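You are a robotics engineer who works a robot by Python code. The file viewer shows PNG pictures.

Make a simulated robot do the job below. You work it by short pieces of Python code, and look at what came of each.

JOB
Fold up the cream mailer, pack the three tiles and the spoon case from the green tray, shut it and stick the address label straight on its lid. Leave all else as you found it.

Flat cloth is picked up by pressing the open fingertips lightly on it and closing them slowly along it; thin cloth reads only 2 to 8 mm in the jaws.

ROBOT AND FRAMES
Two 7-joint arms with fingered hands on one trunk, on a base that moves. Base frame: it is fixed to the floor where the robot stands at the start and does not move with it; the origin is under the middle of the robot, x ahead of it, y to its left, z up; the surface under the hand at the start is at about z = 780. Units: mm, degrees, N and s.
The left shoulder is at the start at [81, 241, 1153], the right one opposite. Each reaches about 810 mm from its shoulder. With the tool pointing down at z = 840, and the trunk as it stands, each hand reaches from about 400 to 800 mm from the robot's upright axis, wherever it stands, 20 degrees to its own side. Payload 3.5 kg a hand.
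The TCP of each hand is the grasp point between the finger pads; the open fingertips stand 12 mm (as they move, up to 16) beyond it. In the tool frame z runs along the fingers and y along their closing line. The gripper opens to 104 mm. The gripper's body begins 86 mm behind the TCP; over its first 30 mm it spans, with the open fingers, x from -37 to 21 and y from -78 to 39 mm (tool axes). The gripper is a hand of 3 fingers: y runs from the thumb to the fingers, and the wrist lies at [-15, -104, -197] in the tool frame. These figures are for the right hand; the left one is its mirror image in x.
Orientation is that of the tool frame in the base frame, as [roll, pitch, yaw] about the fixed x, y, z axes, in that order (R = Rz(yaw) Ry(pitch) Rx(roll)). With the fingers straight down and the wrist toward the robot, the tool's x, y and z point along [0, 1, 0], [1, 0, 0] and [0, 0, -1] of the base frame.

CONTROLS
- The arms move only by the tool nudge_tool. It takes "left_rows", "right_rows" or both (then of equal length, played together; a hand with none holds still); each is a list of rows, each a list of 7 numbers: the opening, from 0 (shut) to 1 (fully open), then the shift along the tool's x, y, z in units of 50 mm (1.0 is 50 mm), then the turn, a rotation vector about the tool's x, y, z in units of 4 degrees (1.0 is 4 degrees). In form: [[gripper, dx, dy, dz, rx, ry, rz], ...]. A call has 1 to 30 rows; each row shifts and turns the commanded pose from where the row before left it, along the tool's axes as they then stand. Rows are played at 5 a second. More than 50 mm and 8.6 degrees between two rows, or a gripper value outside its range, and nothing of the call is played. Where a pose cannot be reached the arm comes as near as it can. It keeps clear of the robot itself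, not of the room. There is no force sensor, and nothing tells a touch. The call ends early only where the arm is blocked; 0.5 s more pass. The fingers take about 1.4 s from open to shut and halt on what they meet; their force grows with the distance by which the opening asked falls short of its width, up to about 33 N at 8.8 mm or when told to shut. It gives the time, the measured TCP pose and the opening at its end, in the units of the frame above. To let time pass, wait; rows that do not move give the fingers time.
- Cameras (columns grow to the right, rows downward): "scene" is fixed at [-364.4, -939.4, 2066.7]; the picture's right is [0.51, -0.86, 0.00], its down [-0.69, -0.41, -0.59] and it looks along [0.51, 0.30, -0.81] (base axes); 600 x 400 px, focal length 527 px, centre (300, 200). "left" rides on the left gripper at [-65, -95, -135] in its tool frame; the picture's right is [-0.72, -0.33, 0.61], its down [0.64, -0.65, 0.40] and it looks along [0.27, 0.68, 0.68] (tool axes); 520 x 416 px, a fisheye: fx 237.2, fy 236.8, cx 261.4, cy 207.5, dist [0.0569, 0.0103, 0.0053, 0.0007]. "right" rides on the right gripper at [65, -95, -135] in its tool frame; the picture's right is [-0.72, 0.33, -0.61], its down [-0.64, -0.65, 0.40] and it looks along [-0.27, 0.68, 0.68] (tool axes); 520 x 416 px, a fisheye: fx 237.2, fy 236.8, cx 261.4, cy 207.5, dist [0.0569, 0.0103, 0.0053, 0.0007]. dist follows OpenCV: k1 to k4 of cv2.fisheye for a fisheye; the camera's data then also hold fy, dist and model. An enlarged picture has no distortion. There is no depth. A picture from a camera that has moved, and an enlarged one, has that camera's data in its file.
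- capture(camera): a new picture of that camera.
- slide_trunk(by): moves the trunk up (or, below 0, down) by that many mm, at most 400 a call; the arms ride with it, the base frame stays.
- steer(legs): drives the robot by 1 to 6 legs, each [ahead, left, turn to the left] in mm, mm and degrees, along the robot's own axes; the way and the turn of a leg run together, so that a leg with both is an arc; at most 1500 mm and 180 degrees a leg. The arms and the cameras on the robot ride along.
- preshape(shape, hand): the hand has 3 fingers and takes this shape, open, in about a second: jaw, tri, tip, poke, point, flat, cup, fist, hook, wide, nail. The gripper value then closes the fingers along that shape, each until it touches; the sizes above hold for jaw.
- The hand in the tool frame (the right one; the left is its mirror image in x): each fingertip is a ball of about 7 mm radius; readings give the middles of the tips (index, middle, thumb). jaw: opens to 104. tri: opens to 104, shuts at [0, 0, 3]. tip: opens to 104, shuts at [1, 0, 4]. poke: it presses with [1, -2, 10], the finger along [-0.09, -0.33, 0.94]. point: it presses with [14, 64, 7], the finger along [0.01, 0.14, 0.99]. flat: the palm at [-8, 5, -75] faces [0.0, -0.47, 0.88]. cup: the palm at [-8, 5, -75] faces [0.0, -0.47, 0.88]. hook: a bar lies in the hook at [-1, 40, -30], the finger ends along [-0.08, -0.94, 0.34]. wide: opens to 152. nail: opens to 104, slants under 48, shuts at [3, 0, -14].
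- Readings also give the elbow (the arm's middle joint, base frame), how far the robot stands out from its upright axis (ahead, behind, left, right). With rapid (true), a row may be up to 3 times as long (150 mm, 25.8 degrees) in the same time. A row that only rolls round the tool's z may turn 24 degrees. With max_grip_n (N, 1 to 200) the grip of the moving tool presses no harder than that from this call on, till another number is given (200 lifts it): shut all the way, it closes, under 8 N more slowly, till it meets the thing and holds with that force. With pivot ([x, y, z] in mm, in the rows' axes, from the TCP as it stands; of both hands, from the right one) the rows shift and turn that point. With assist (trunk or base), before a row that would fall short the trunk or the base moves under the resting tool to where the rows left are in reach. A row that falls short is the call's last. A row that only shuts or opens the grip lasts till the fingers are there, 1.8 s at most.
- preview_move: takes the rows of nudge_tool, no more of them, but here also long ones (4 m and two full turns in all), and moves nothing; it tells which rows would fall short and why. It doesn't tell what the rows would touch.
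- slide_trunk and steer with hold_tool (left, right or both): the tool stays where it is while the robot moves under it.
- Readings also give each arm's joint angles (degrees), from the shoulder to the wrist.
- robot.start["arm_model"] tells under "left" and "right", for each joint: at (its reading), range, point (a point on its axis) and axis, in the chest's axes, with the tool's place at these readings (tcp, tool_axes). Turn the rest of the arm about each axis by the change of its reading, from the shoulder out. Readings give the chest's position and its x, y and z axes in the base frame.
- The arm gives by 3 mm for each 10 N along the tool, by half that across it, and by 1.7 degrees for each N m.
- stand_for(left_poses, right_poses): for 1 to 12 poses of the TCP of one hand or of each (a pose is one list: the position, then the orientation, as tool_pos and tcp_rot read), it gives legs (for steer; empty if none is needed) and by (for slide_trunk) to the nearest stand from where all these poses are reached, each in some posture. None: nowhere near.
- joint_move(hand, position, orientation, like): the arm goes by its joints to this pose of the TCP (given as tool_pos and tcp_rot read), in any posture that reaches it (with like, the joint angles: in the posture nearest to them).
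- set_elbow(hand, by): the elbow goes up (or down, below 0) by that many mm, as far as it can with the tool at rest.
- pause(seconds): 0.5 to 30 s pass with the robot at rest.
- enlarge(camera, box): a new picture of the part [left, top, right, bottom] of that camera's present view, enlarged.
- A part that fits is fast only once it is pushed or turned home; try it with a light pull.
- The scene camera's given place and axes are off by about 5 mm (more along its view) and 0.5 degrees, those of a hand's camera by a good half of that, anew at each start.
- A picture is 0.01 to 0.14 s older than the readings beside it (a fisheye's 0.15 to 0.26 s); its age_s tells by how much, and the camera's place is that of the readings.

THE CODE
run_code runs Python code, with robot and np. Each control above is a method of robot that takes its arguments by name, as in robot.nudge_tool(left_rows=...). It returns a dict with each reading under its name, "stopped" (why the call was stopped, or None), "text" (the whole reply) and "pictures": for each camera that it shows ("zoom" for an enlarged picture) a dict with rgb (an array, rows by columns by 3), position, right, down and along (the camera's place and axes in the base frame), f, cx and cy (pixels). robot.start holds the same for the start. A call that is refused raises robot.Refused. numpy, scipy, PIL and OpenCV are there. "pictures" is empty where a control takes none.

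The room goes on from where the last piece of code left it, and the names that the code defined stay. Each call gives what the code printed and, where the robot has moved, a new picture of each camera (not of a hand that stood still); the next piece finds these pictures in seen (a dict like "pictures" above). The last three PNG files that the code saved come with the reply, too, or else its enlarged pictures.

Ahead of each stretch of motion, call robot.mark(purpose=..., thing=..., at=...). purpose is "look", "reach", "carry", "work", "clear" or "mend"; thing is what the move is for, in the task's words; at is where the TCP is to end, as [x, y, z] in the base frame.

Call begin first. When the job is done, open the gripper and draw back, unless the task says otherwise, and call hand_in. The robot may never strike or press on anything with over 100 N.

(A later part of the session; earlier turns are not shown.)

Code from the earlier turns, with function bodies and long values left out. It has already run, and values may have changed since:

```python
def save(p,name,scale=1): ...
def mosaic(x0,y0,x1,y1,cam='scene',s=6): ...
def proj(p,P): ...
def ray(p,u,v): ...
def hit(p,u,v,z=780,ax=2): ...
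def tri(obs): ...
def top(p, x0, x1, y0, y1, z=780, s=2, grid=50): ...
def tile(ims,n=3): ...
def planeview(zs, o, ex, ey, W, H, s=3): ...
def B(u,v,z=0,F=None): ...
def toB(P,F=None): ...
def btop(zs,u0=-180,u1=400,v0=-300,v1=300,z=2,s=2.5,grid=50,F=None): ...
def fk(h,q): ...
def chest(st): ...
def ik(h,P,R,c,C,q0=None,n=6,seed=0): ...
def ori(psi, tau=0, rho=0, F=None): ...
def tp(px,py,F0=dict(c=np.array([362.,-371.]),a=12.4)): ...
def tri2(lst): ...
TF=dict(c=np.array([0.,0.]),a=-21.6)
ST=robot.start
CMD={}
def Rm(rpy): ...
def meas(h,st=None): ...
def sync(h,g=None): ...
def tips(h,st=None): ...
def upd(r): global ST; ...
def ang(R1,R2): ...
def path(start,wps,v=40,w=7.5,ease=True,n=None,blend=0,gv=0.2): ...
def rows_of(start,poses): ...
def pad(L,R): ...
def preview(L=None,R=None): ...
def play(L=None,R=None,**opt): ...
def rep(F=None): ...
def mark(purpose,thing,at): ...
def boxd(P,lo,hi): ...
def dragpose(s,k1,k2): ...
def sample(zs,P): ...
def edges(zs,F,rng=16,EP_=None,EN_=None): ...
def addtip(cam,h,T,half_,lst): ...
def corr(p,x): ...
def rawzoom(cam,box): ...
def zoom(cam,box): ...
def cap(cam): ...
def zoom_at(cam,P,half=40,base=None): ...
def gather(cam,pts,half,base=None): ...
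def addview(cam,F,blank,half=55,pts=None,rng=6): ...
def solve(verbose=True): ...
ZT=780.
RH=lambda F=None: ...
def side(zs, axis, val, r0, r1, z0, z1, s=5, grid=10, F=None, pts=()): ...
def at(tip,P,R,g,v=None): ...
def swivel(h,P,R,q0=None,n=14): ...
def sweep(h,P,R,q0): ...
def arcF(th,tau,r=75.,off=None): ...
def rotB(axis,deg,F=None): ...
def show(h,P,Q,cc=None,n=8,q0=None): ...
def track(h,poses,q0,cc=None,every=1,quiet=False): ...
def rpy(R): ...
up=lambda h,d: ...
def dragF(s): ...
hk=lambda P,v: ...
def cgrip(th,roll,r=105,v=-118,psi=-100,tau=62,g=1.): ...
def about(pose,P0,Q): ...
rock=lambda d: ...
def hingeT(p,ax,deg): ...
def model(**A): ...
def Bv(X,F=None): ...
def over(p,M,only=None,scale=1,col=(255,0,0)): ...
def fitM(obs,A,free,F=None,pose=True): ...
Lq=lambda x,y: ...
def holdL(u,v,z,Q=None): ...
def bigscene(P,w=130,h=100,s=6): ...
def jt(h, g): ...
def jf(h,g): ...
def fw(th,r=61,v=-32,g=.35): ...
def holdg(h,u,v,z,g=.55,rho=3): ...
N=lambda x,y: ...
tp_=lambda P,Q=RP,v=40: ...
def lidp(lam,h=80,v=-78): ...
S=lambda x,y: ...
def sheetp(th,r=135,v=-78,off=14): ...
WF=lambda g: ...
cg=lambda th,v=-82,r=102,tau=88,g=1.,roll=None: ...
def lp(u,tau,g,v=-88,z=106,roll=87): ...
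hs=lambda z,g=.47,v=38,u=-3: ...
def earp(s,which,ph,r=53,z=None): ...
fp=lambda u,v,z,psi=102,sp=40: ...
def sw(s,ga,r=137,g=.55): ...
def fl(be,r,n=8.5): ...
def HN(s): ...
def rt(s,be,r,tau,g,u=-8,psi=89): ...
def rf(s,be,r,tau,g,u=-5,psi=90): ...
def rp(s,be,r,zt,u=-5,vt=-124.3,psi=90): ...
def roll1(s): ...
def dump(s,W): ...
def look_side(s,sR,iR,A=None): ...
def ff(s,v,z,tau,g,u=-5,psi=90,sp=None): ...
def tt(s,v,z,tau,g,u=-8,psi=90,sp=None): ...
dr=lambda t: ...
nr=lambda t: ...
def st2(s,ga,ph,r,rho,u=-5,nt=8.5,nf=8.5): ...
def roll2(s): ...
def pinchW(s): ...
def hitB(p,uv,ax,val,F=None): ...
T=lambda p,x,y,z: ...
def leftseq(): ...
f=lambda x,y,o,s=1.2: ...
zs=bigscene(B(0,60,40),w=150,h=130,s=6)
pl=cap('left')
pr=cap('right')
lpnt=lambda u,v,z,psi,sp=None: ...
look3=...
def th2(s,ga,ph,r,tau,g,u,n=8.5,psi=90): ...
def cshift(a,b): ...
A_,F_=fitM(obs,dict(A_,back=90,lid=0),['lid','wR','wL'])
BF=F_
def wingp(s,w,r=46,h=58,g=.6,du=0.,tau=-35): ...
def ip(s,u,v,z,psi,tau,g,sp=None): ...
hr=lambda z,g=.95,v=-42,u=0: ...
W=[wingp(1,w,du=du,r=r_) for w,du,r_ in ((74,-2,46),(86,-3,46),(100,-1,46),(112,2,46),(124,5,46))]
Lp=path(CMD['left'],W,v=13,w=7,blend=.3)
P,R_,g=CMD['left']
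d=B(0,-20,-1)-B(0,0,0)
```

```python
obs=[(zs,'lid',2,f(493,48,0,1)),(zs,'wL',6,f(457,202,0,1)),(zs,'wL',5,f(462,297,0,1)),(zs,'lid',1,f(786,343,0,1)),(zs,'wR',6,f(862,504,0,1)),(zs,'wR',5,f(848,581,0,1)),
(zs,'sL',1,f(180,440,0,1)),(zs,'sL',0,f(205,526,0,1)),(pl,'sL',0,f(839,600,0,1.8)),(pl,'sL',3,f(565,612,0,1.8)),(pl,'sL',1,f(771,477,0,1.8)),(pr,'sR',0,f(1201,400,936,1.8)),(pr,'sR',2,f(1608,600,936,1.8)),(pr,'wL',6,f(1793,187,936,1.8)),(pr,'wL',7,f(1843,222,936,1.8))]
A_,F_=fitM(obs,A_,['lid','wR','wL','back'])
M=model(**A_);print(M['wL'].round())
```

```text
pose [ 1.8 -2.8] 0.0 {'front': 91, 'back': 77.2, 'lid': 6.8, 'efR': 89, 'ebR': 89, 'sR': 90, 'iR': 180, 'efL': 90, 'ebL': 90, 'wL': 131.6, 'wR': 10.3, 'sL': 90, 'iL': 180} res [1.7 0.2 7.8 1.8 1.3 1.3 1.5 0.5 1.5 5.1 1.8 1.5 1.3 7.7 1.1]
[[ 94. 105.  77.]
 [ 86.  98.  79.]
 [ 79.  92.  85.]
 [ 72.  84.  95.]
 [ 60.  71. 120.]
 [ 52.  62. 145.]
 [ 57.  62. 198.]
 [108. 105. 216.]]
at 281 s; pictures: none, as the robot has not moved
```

```python
BF=F_
P,R_,g=CMD['left'];d=B(11,-9,-1)-B(0,0,0)
mark('work','left wing of the lid',P+d)
r=play(L=path(CMD['left'],[(P+d,R_,g)],v=7,ease=False));rep(BF)
A_.update(wL=142,lid=-14,back=85,wR=6)
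look3((30,40,100))
```

```text
left tcpB [ 35.6  94.3 117.7] err [-0.3  2.3  3.4] 0.7deg w 63.9 q [26, 51, -27, 116, 86, -33, -34]
   tips [[50.4, 61.9, 136.7], [61.7, 74.5, 137.2], [18.5, 120.1, 92.2]] tool [[-5.5, 39.7, 5.0], [10.9, 36.5, 2.2], [-0.1, -40.0, 2.7]]
right tcpB [ -0.9 -93.8  21.8] err [ 3.5  0.3 10.3] 2.0deg w 97.8 q [47, 15, -42, 94, 58, -88, -42]
   tips [[-6.2, -38.6, 11.7], [10.8, -39.2, 10.6], [-1.7, -151.3, 26.3]] tool [[5.9, 55.9, 3.9], [-11.1, 55.6, 5.3], [0.4, -57.7, 1.8]]
at 282 s; pictures: scene, left, a.png, b.png
```

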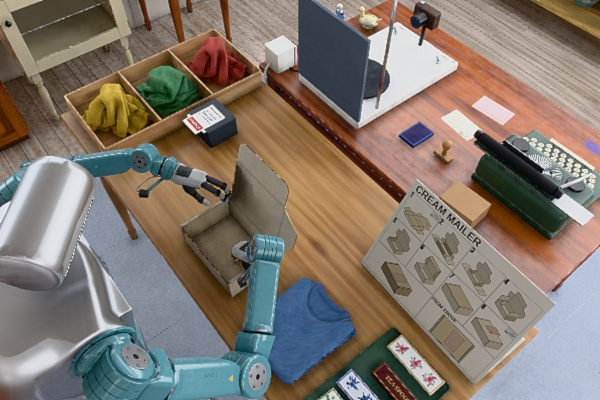

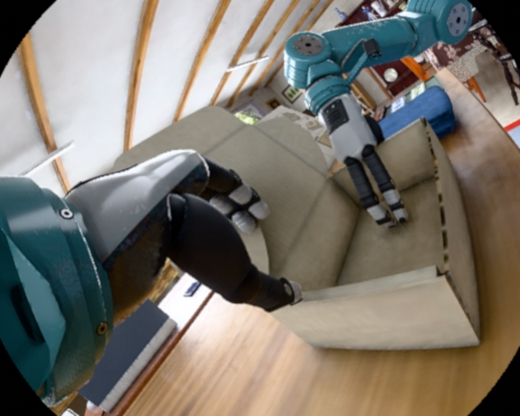

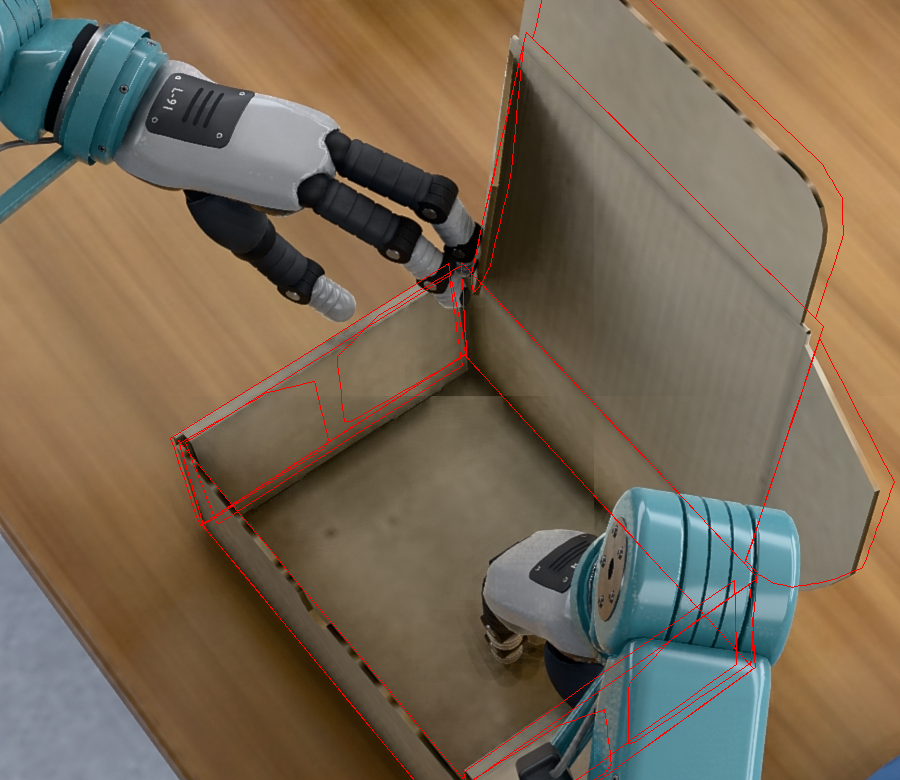

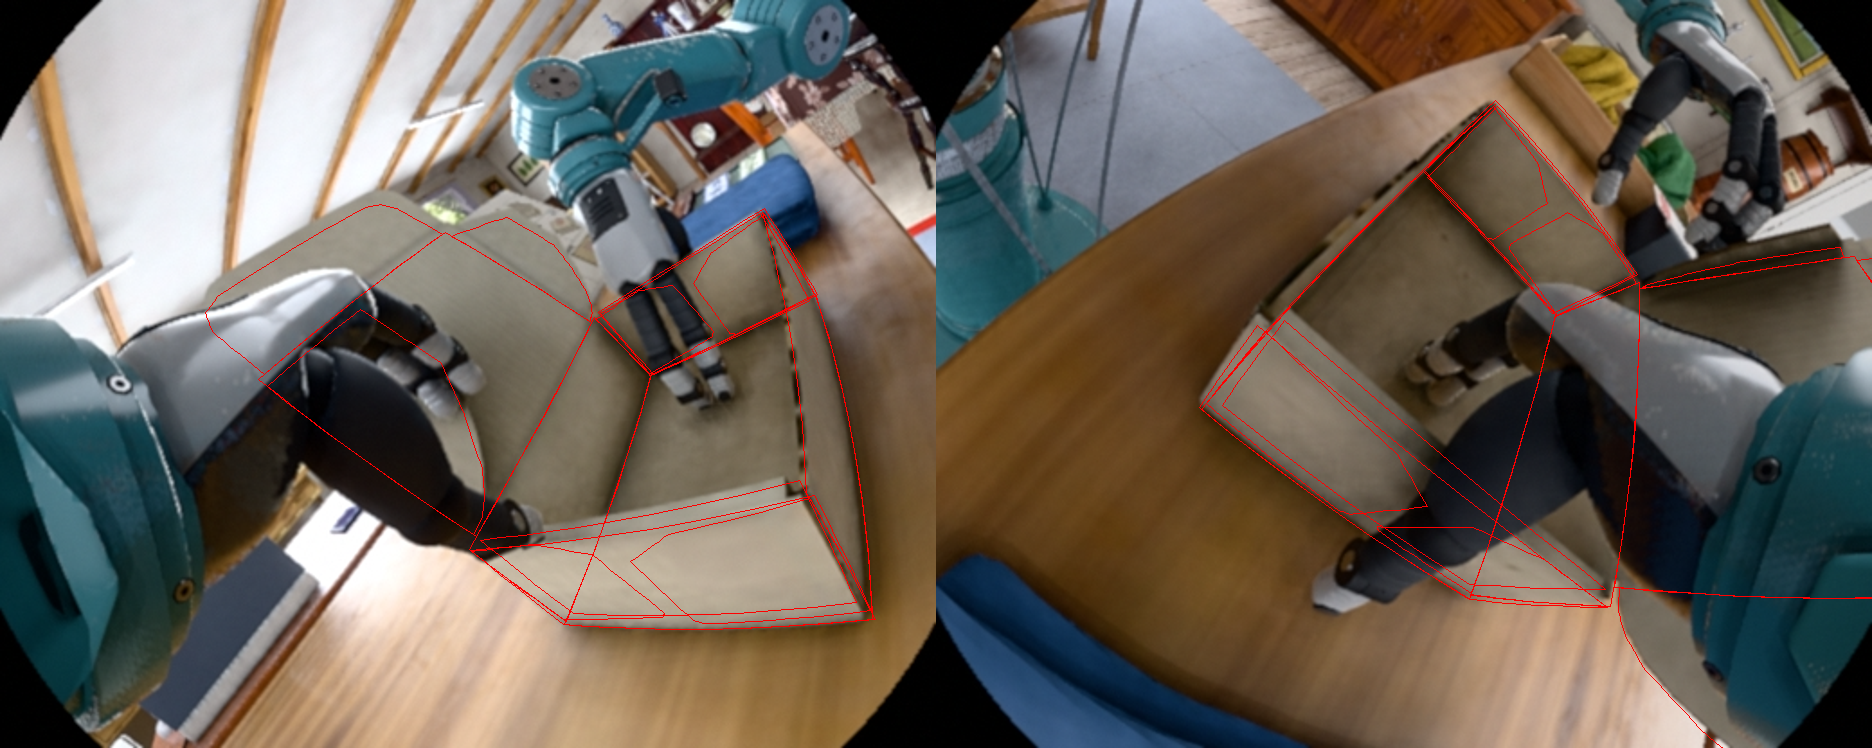

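```python
W=[ip(1,37,83,136,64,-35,.6,14),ip(1,27,110,135,78,-33,.62,18),ip(1,-10,116,133,87,-25,.7,25),ip(1,-44,85,120,90,-8,.88,28)]
Lp=path(CMD['left'],W,w=7,gv=.12,blend=.4)
r=preview(L=Lp)
if 'every row' in r['text']:
    mark('clear','left wing of the lid',W[-1][0])
    r=play(L=Lp);rep(BF)
    A_.update(wL=95,lid=-5,back=88)
    look3((30,0,100))
```

```text
preview: every row is in reach
left fingertips at the last pose, as now bent (base frame): [[191.0, -279.0, 899.0], [208.0, -283.0, 900.0], [223.0, -208.0, 889.0]]
left tcpB [-36.9 137.4 118.1] err [0.9 0.  1.6] 0.4deg w 93.6 q [46, 55, -36, 113, 99, -74, -48]
   tips [[-42.5, 84.3, 120.6], [-26.1, 84.7, 122.0], [-37.1, 190.6, 107.5]] tool [[-5.8, 52.9, 5.0], [10.6, 52.8, 3.6], [-0.1, -54.2, 3.0]]
right tcpB [ -1.  -93.8  21.4] err [3.3 0.2 9.9] 1.9deg w 96.0 q [47, 15, -42, 94, 58, -89, -42]
   tips [[-6.4, -38.7, 11.3], [10.1, -38.4, 11.2], [-1.9, -151.0, 25.3]] tool [[5.9, 55.9, 3.9], [-10.6, 56.3, 4.2], [0.4, -57.2, 2.4]]
at 285 s; pictures: scene, left, a.png, b.png
```

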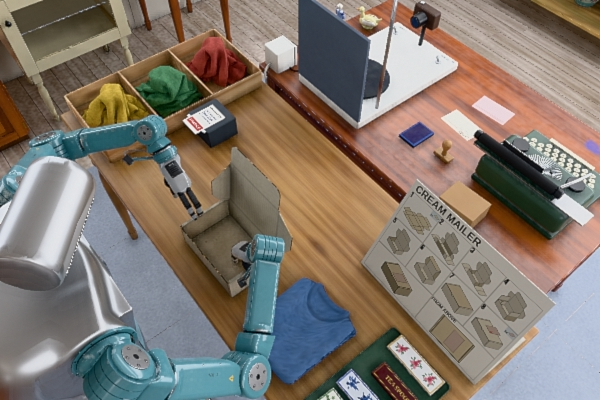

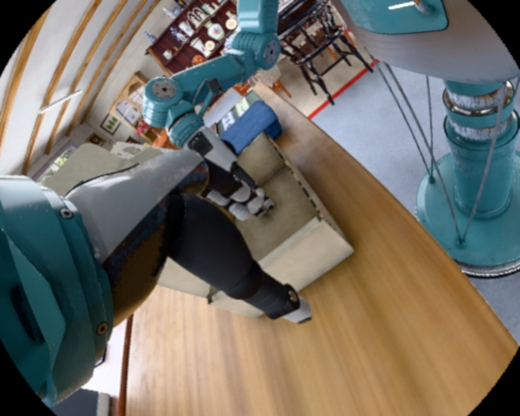

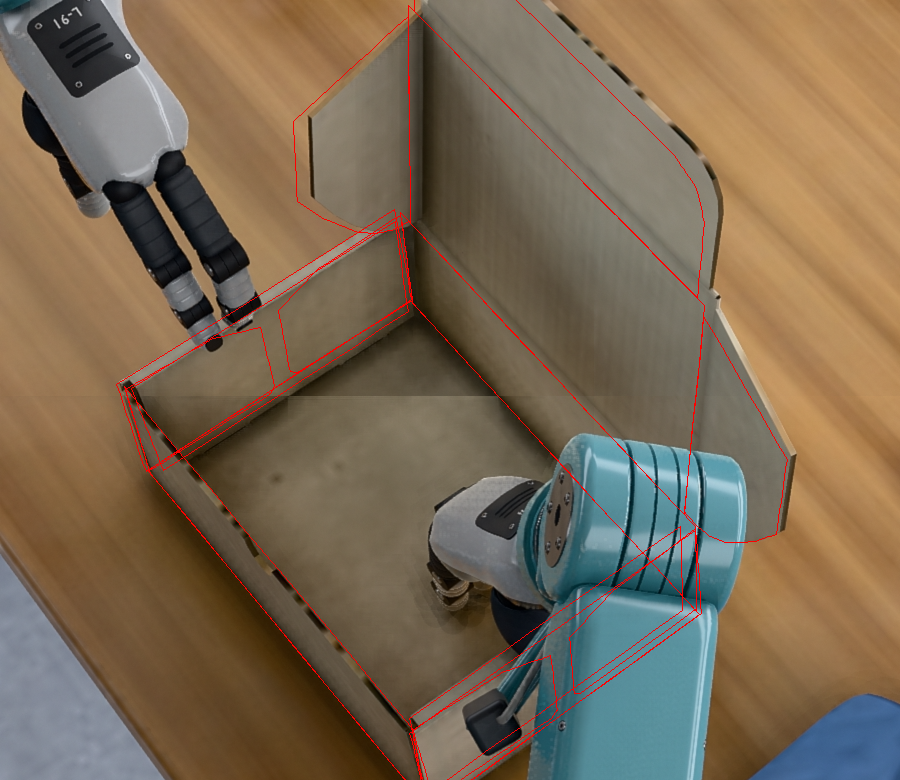

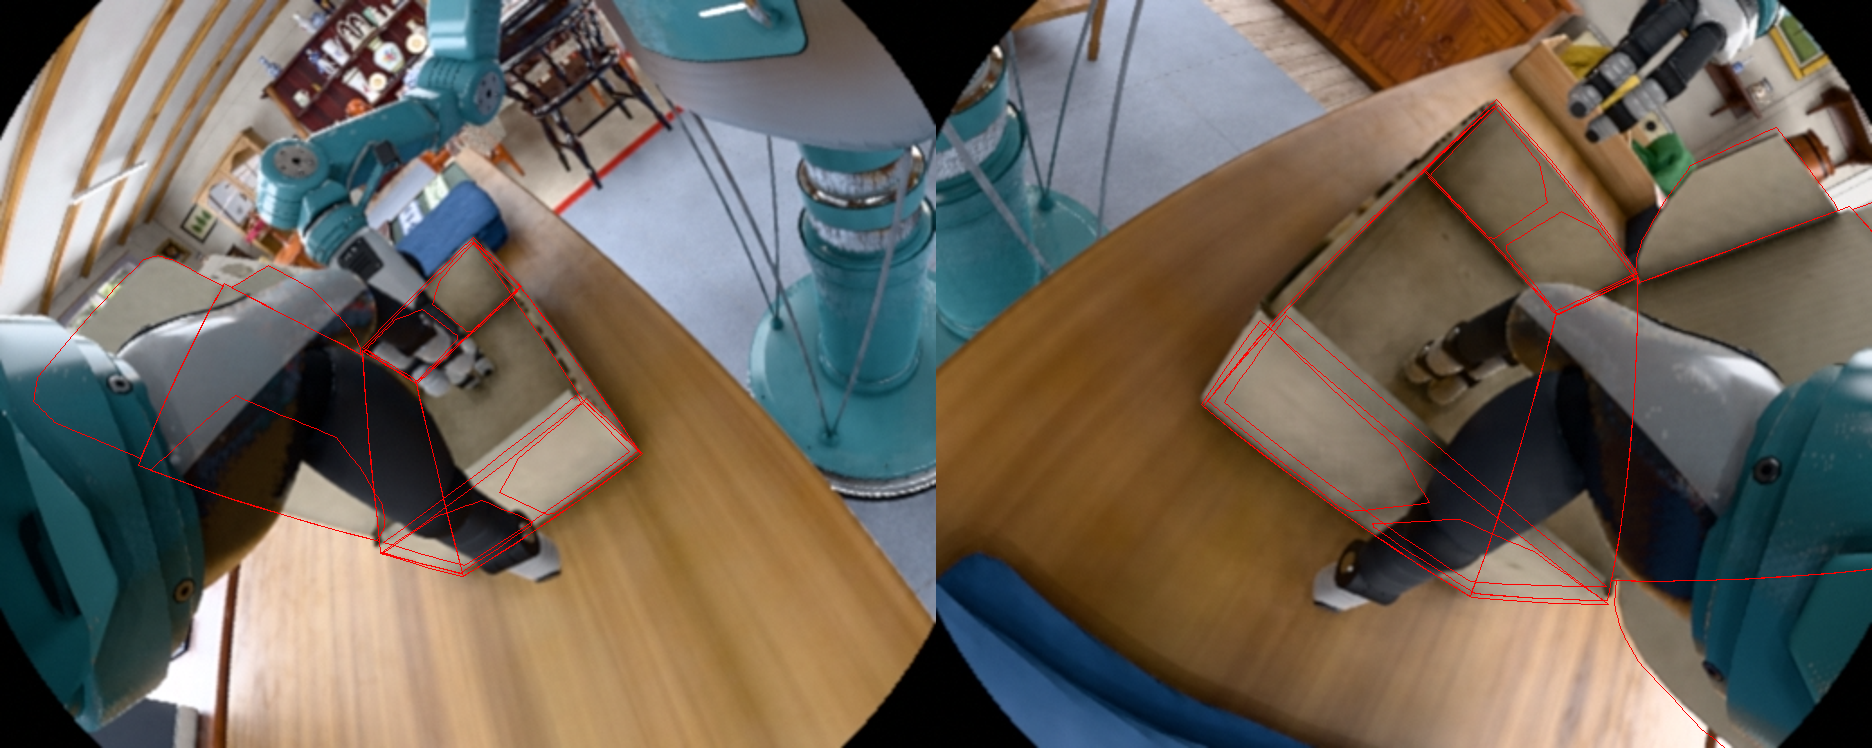

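```python
hl=lambda z,g=.95,v=-42,u=-40:ff(1,v,z,8,g,u)
Lp=path(CMD['left'],[ip(1,-46,48,92,90,6,.95,30),hl(15)+(28,),hl(0)+(6,)],blend=.3,ease=False)
P,R_,g=CMD['right']
W=[(P+[0,0,20],R_,.9,20),ip(-1,-6,55,100,90,2,.8,35),ip(-1,10,130,128,87,-20,.6,40),ip(-1,60,190,135,85,-32,.6,38),ip(-1,104,187,135,87,-35,.6,30),ip(-1,111,160,135,91,-35,.6,22)]
W+=[wingp(-1,w,du=du)+(13,) for w,du in ((-3,12),(10,8),(25,3),(40,1),(52,0),(62,0),(74,-2),(86,-3),(100,-1),(112,2),(124,5))]
Rp=path(CMD['right'],W,v=30,w=7,gv=.12,blend=.35)
print(len(Lp),len(Rp));track('right',Rp,ST['right_joint angles'],every=4)
r=preview(L=Lp,R=Rp)
if 'every row' in r['text']:
    mark('work','right wing of the lid',W[-1][0])
    r=play(L=Lp,R=Rp);rep(BF)
    A_.update(wR=122,wL=96,lid=-2,back=88)
    look3((30,0,100))
```

```text
8 25
0 [48, 15, -43, 93, 58, -90, -42] 0.0 [ 147. -638.  151.]
4 [49, 20, -29, 100, 72, -94, -42] 0.0 [ 150. -668.  163.]
8 [44, 24, -9, 80, 93, -92, -68] 0.0 [ 129. -700.  159.]
12 [61, 16, -13, 47, 93, -96, -85] 0.0 [ 194. -654.  211.]
16 [48, 19, -11, 72, 94, -94, -73] 0.0 [ 147. -672.  162.]
20 [33, 18, -8, 97, 87, -81, -58] 0.0 [  87. -670.  117.]
24 [20, 12, -8, 116, 61, -66, -38] 0.0 [  28. -639.   85.]
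preview: every row is in reach
left fingertips at the last pose, as now bent (base frame): [[169.0, -328.0, 780.0], [185.0, -334.0, 781.0], [210.0, -230.0, 797.0]]
right fingertips at the last pose, as now bent (base frame): [[219.0, -474.0, 926.0], [229.0, -487.0, 926.0], [147.0, -534.0, 863.0]]
left tcpB [-40.2  98.   18.4] err [2.3 1.1 6.9] 2.2deg w 97.3 q [48, 44, -51, 110, 75, -74, -39]
   tips [[-46.0, 46.5, 8.3], [-29.1, 38.0, 9.5], [-40.7, 154.7, 21.8]] tool [[-6.1, 52.2, 4.7], [10.8, 60.6, 2.8], [-0.3, -56.8, 2.4]]
right tcpB [  23.5 -118.8  117.9] err [-3.1 -0.6  1.6] 0.5deg w 62.2 q [20, 14, -10, 117, 62, -64, -36]
   tips [[37.5, -87.2, 136.6], [51.5, -98.1, 135.9], [7.3, -143.0, 93.4]] tool [[6.1, 38.6, 4.4], [-11.6, 37.2, 4.2], [-0.1, -37.9, 3.2]]
at 290 s; pictures: scene, right, left, a.png, b.png
```

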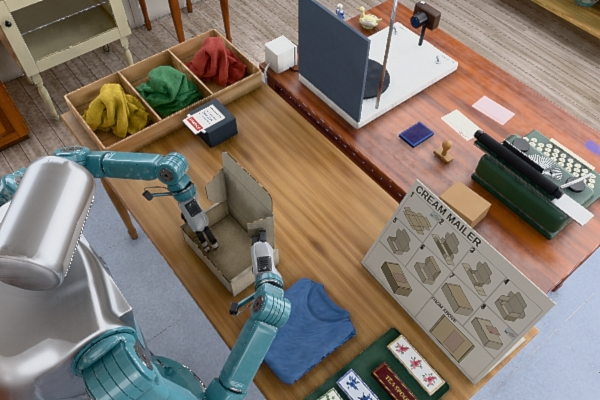

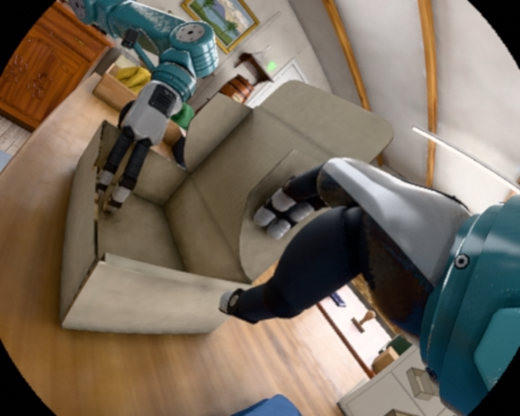

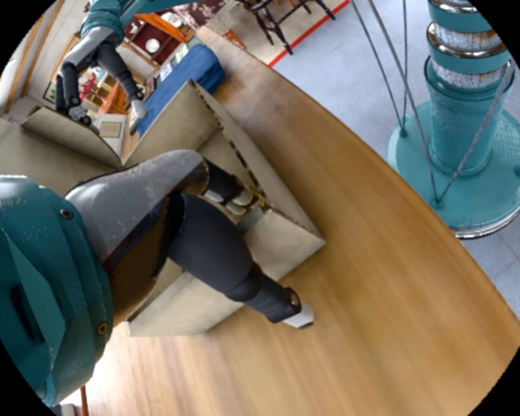

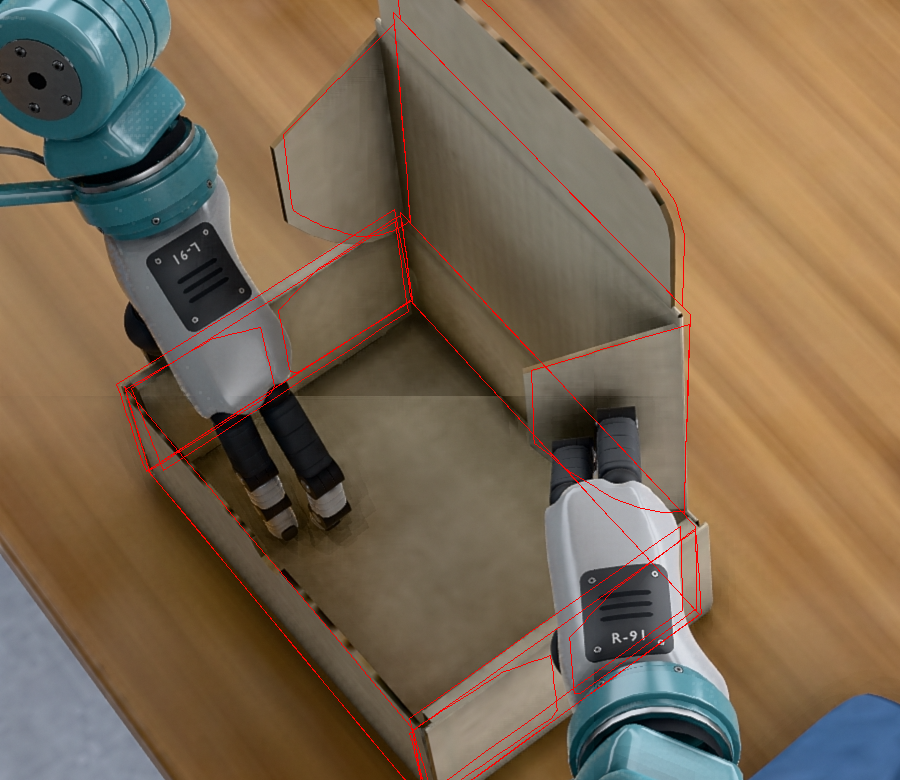

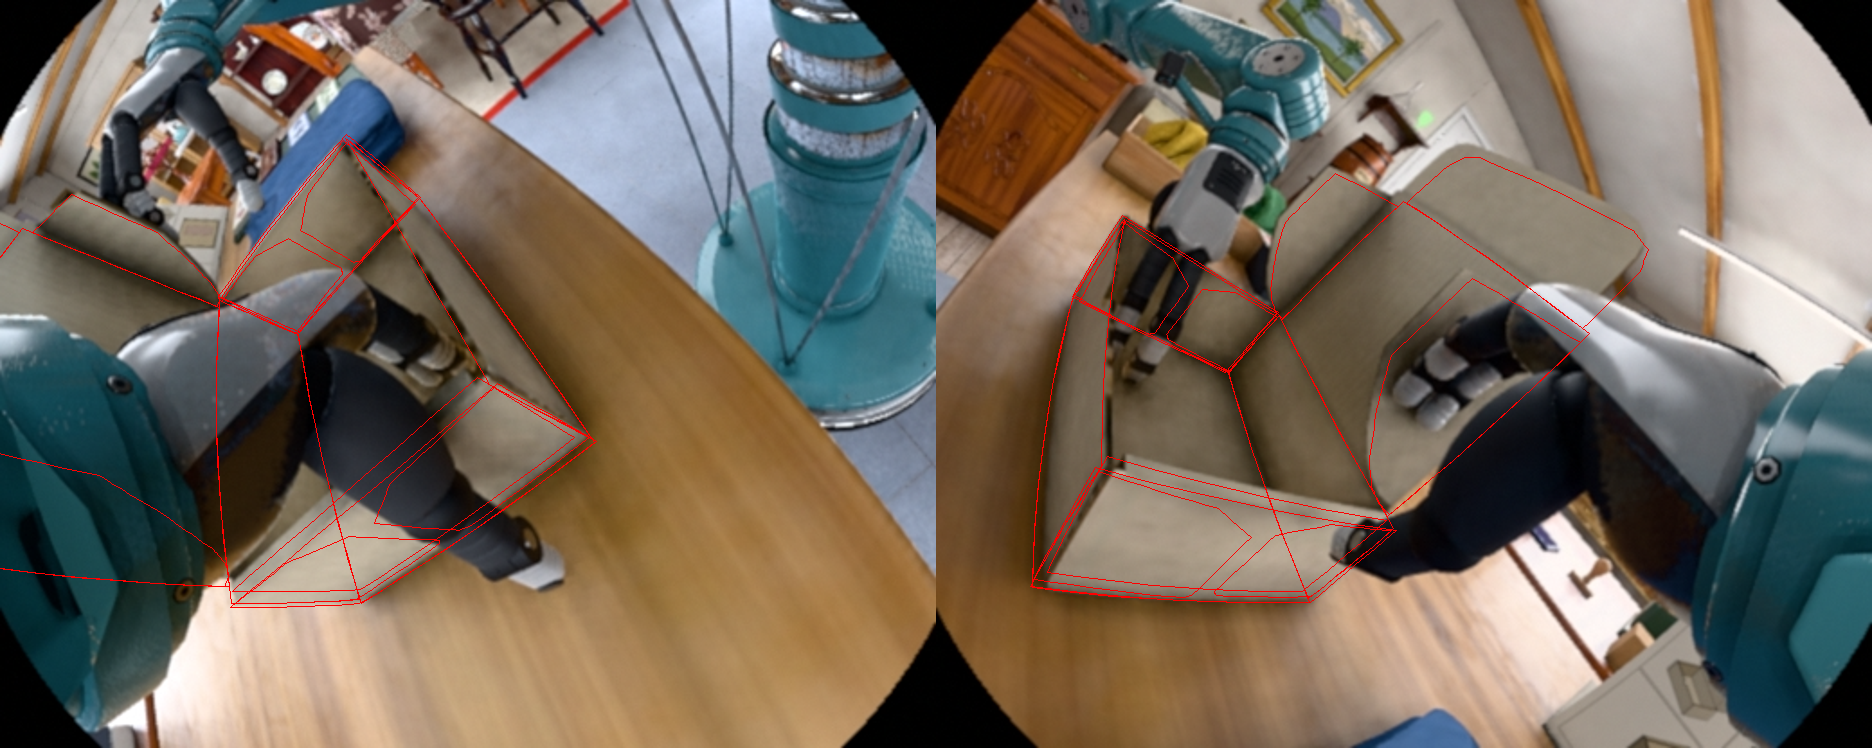

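```python
P,R_,g=CMD['right'];D=lambda u,v,z=0:B(u,v,z)-B(0,0,0)
W=[(P+D(3,14,-1),R_,g),(P+D(12,26,-2),R_,g)]
mark('work','right wing of the lid',W[-1][0])
r=play(R=path(CMD['right'],W,v=8,ease=False));rep(BF)
A_.update(wR=141,lid=-12,back=86)
look3((30,0,100))
```

```text
left tcpB [-40.1  95.6  19.9] err [ 2.4 -1.3  8.4] 2.2deg w 95.9 q [48, 43, -51, 110, 74, -74, -38]
   tips [[-45.6, 44.1, 9.7], [-26.7, 38.6, 10.8], [-40.9, 152.3, 23.4]] tool [[-6.1, 52.2, 4.7], [12.7, 57.8, 3.3], [-0.3, -56.8, 2.4]]
right tcpB [ 37.5 -91.5 115.1] err [-1.   0.7  0.8] 0.3deg w 63.5 q [23, 13, -14, 114, 58, -61, -35]
   tips [[51.4, -60.6, 133.9], [64.3, -68.7, 135.7], [21.5, -115.8, 90.6]] tool [[5.6, 38.2, 3.9], [-9.6, 39.5, 2.6], [-0.1, -37.9, 3.2]]
at 292 s; pictures: scene, right, a.png, b.png
```

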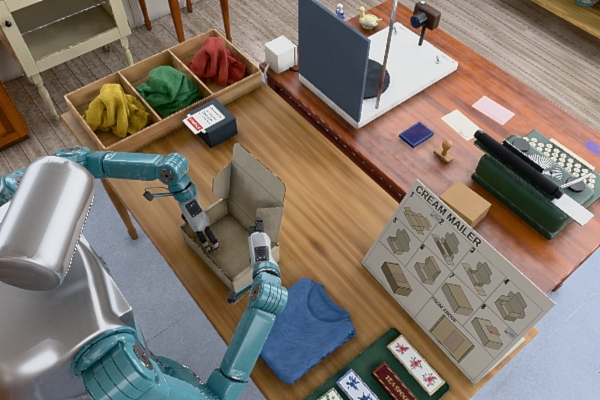

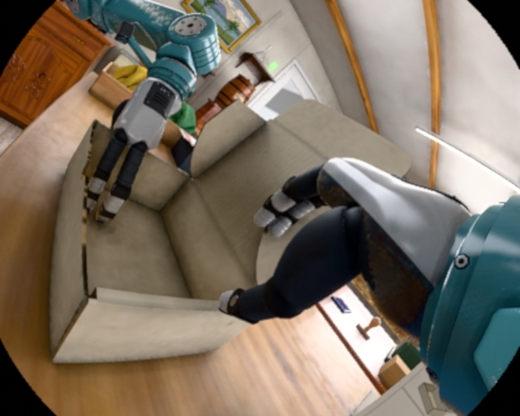

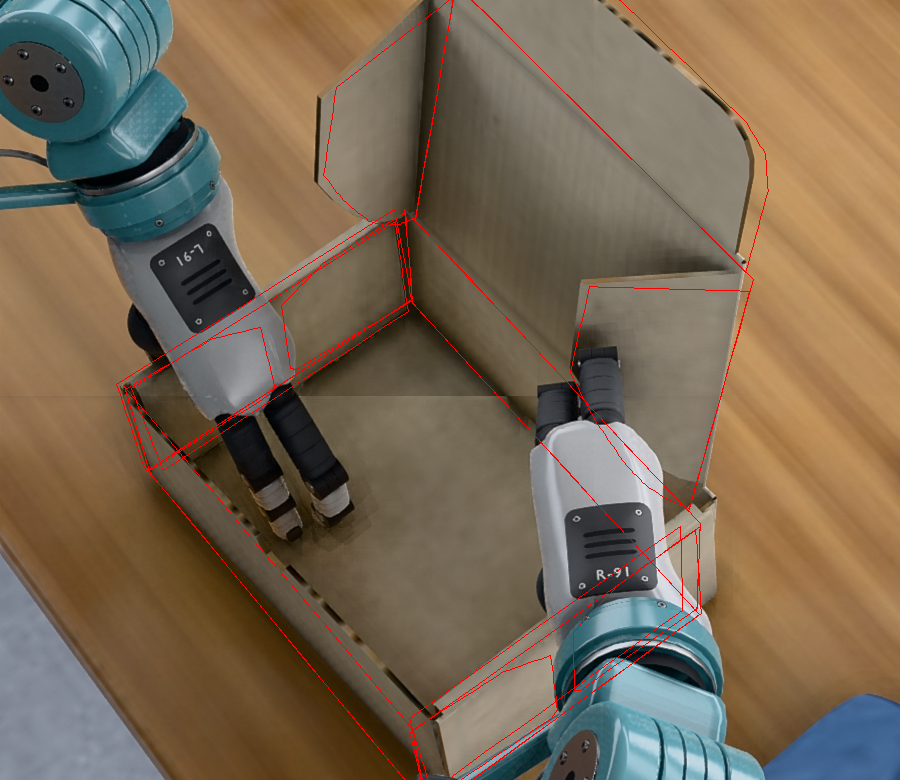

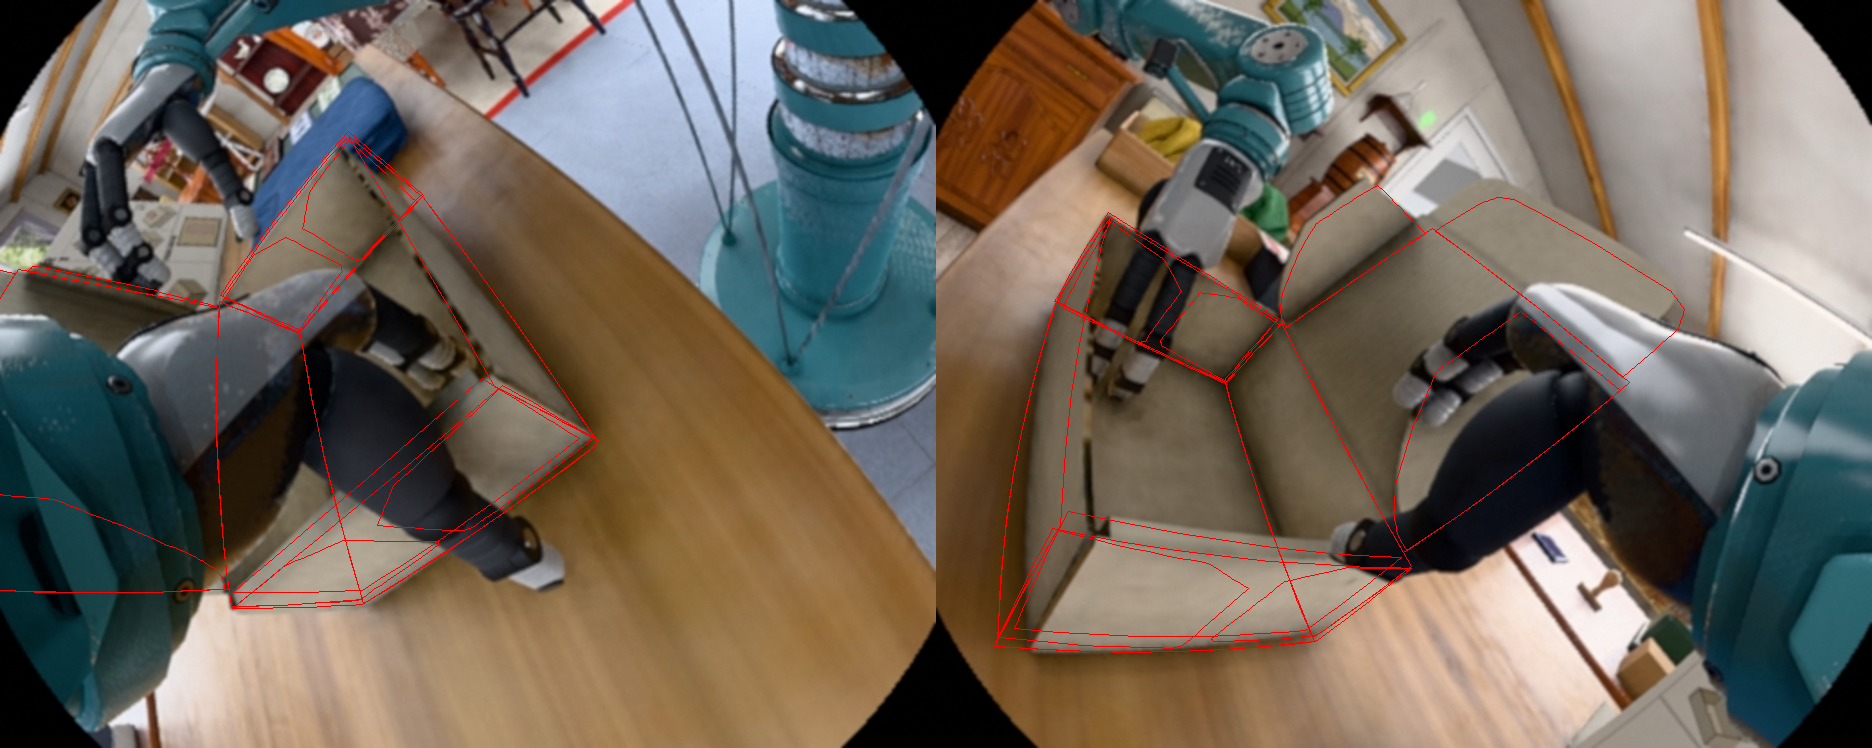

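```python
W=[ip(-1,42,82,135,62,-35,.6,14),ip(-1,32,112,135,66,-32,.62,18),ip(-1,5,150,138,60,-26,.66,28)]
Rp=path(CMD['right'],W,w=7,gv=.12,blend=.4)
mark('clear','right wing of the lid',W[-1][0])
r=play(R=Rp);rep(BF)
A_.update(wR=94,lid=-6,back=88)
look3((30,0,100))
```

```text
left tcpB [-38.5  95.5  20.9] err [ 4.  -1.4  9.4] 2.6deg w 95.8 q [48, 43, -51, 110, 74, -74, -38]
   tips [[-44.0, 44.0, 11.0], [-27.3, 40.8, 11.5], [-39.3, 152.3, 24.0]] tool [[-6.1, 52.2, 4.7], [10.5, 55.5, 4.2], [-0.3, -56.8, 2.4]]
right tcpB [ -11.5 -187.5  123.5] err [-2.5 -1.   0.1] 0.1deg w 68.8 q [20, 28, -6, 122, 71, -72, -32]
   tips [[3.0, -151.3, 137.5], [17.6, -159.7, 137.7], [-29.0, -219.5, 102.4]] tool [[5.6, 40.8, 4.3], [-11.2, 41.0, 4.1], [-0.8, -42.0, 3.1]]
at 294 s; pictures: scene, right, a.png, b.png
```

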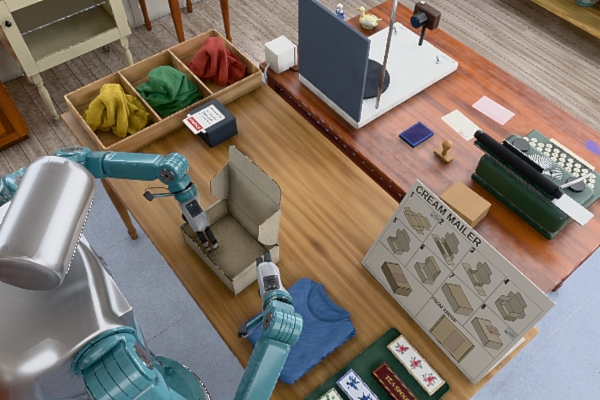

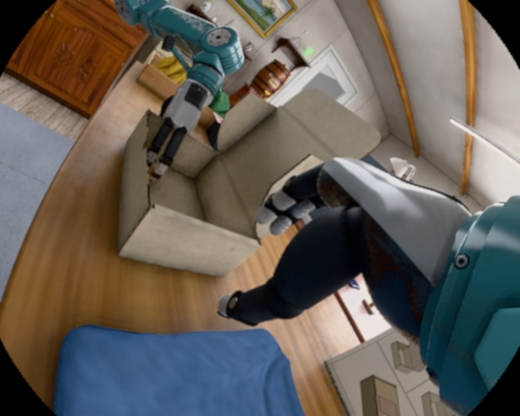

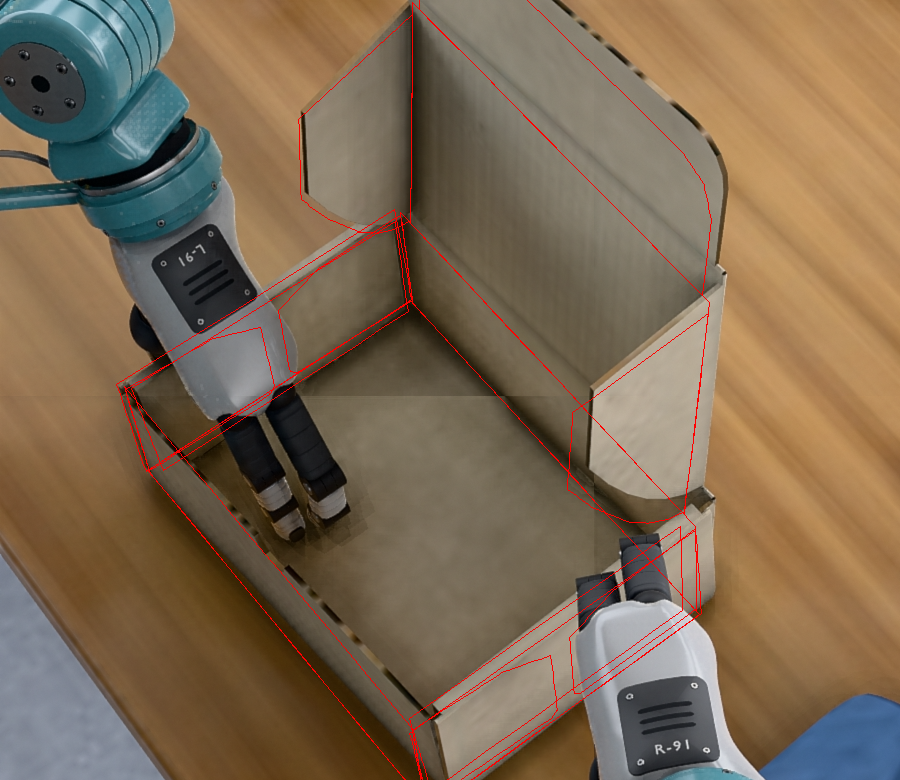

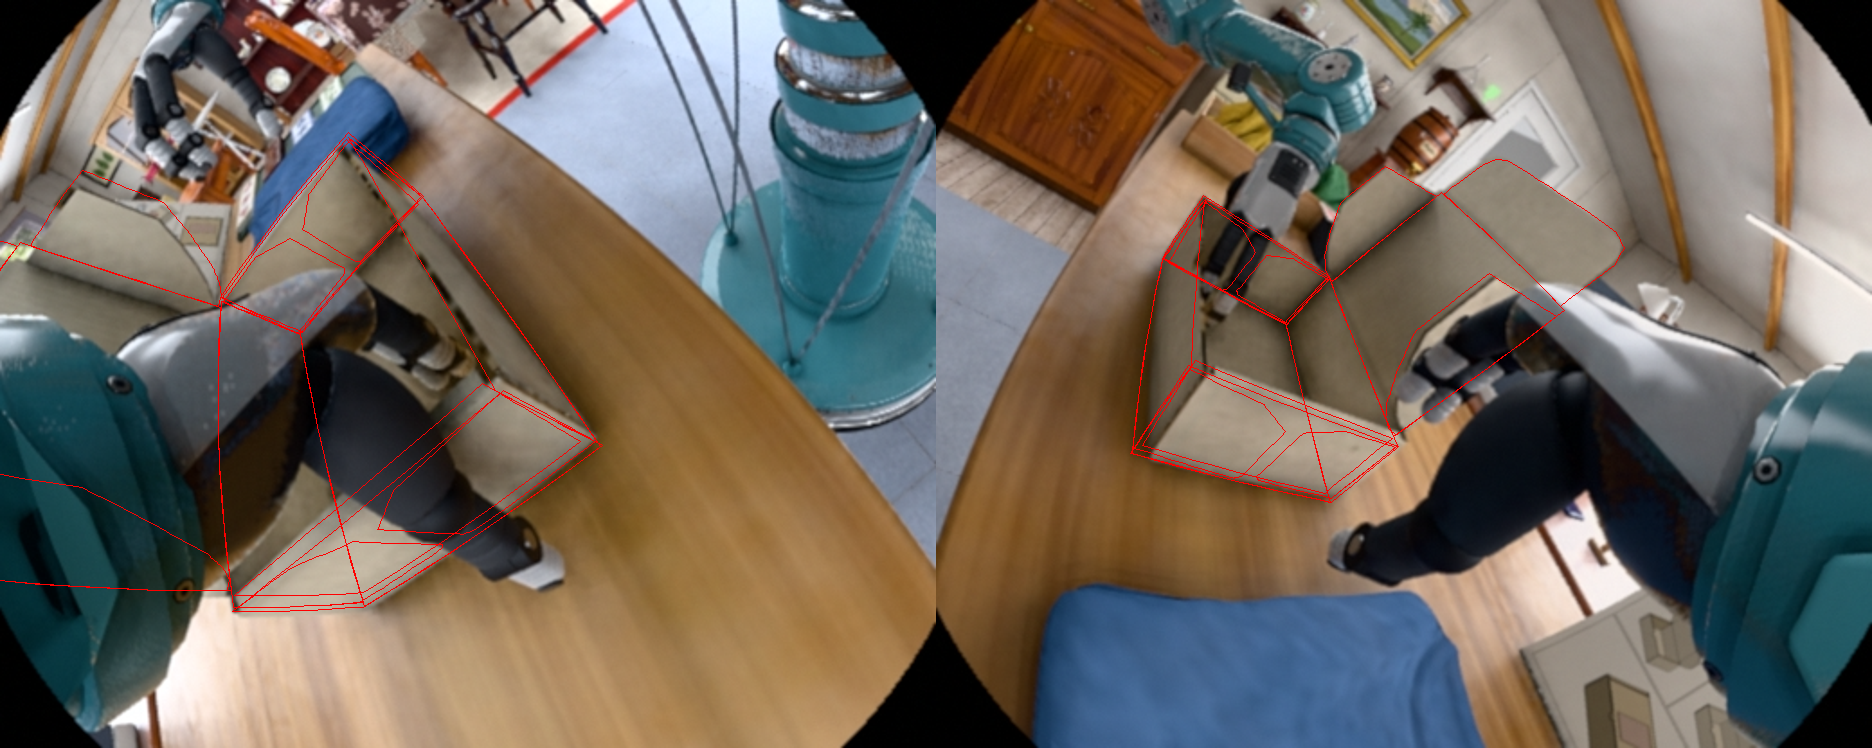

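```python
obs=[(zs,'wL',6,f(303,114,0,1)),(zs,'wL',5,f(306,194,0,1)),(zs,'lid',1,f(722,269,0,1)),(zs,'wR',6,f(592,391,0,1)),(zs,'wR',5,f(590,465,0,1)),(zs,'sR',2,f(714,500,0,1)),(zs,'sR',3,f(714,596,0,1)),(zs,'sR',1,f(438,722,0,1)),
(zs,'sL',1,f(120,388,0,1)),(zs,'sL',0,f(148,472,0,1)),(pl,'sL',0,f(597,441,0,1.8)),(pl,'wR',6,f(70,188,0,1.8)),(pr,'sR',0,f(1150,459,936,1.8)),(pr,'sR',3,f(1336,499,936,1.8)),(pr,'sR',1,f(1208,377,936,1.8)),(pr,'wR',6,f(1496,277,936,1.8)),(pr,'wL',6,f(1384,165,936,1.8))]
A_,F_=fitM(obs,A_,['lid','wR','wL'])
BF=F_;print(toB(np.r_[F_['c'],ZT],TF),F_['a']-TF['a'])
M=model(**A_);print(M['wL'][[5,6]].round(),M['wR'][[5,6]].round(),M['tuck'].round())
```

```text
pose [6.3 2. ] 3.0 {'front': 91, 'back': 88, 'lid': -6.5, 'efR': 89, 'ebR': 89, 'sR': 90, 'iR': 180, 'efL': 90, 'ebL': 90, 'wL': 97.8, 'wR': 94.2, 'sL': 90, 'iL': 180} res [0.6 1.2 2.7 0.7 2.5 3.6 2.8 1.4 0.3 1.2 0.4 0.7 1.  3.6 1.  1.9 2.6]
[ 334.53898615 -285.02006283    0.        ] 4.852125777972827
[[ 25.  96. 151.]
 [ 33.  96. 204.]] [[  25. -100.  151.]
 [  32. -100.  204.]] [[ 102. -100.  224.]
 [ 109. -100.  271.]
 [ 111.  -94.  286.]
 [ 112.  -79.  292.]
 [ 112.   79.  292.]
 [ 111.   94.  286.]
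 [ 109.  100.  271.]
 [ 102.  100.  224.]]
at 294 s; pictures: none, as the robot has not moved
```

```python
P,R_,g=CMD['left']
Lp=path(CMD['left'],[(P+[0,0,22],R_,.92,20),ip(1,-42,56,102,90,2,.85,35),ip(1,-35,165,125,86,-18,.7,40)],blend=.4)
hov=(B(285,-825,105,TF),ori(0,0,0,TF),.62)
Rp=path(CMD['right'],[hov],v=45,w=8)
track('right',Rp,ST['right_joint angles'],every=3)
r=preview(L=Lp,R=Rp)
if 'every row' in r['text']:
    mark('reach','green tile',B(289,-832,10,TF))
    r=play(L=Lp,R=Rp);rep(TF)
    pr=cap('right');save(pr,'a.png',2.5)
```

```text
0 [19, 30, -3, 123, 71, -72, -30] 0.0 [  16. -730.  117.]
3 [8, 36, 14, 128, 66, -76, -17] 0.0 [ -33. -766.  132.]
6 [1, 40, 28, 124, 60, -82, -8] 0.0 [ -60. -789.  150.]
9 [0, 45, 34, 116, 54, -86, -2] 0.0 [ -62. -806.  168.]
preview: every row is in reach
left fingertips at the last pose, as now bent (base frame): [[218.0, -227.0, 908.0], [233.0, -234.0, 910.0], [247.0, -127.0, 877.0]]
right fingertips at the last pose, as now bent (base frame): [[0.0, -880.0, 883.0], [-6.0, -896.0, 883.0], [-79.0, -855.0, 884.0]]
left tcpB [284.6 -80.7 115.4] err [-0.7  0.2  0.1] 0.1deg w 72.8 q [30, 66, -23, 107, 116, -66, -65]
   tips [[284.8, -124.9, 125.2], [301.1, -120.6, 124.4], [278.4, -39.7, 98.6]] tool [[-6.6, 44.6, 4.2], [10.2, 42.7, 4.4], [0.2, -44.6, 3.2]]
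right tcpB [ 283.8 -823.9  106.5] err [-1.2  1.1  1.5] 0.1deg w 66.0 q [-1, 46, 34, 117, 54, -85, -1]
   tips [[324.1, -817.6, 103.0], [324.0, -834.4, 102.5], [243.9, -824.1, 103.7]] tool [[6.3, 40.3, 3.5], [-10.5, 40.2, 4.0], [-0.3, -39.9, 2.8]]
at 297 s; pictures: scene, right, left, a.png
```

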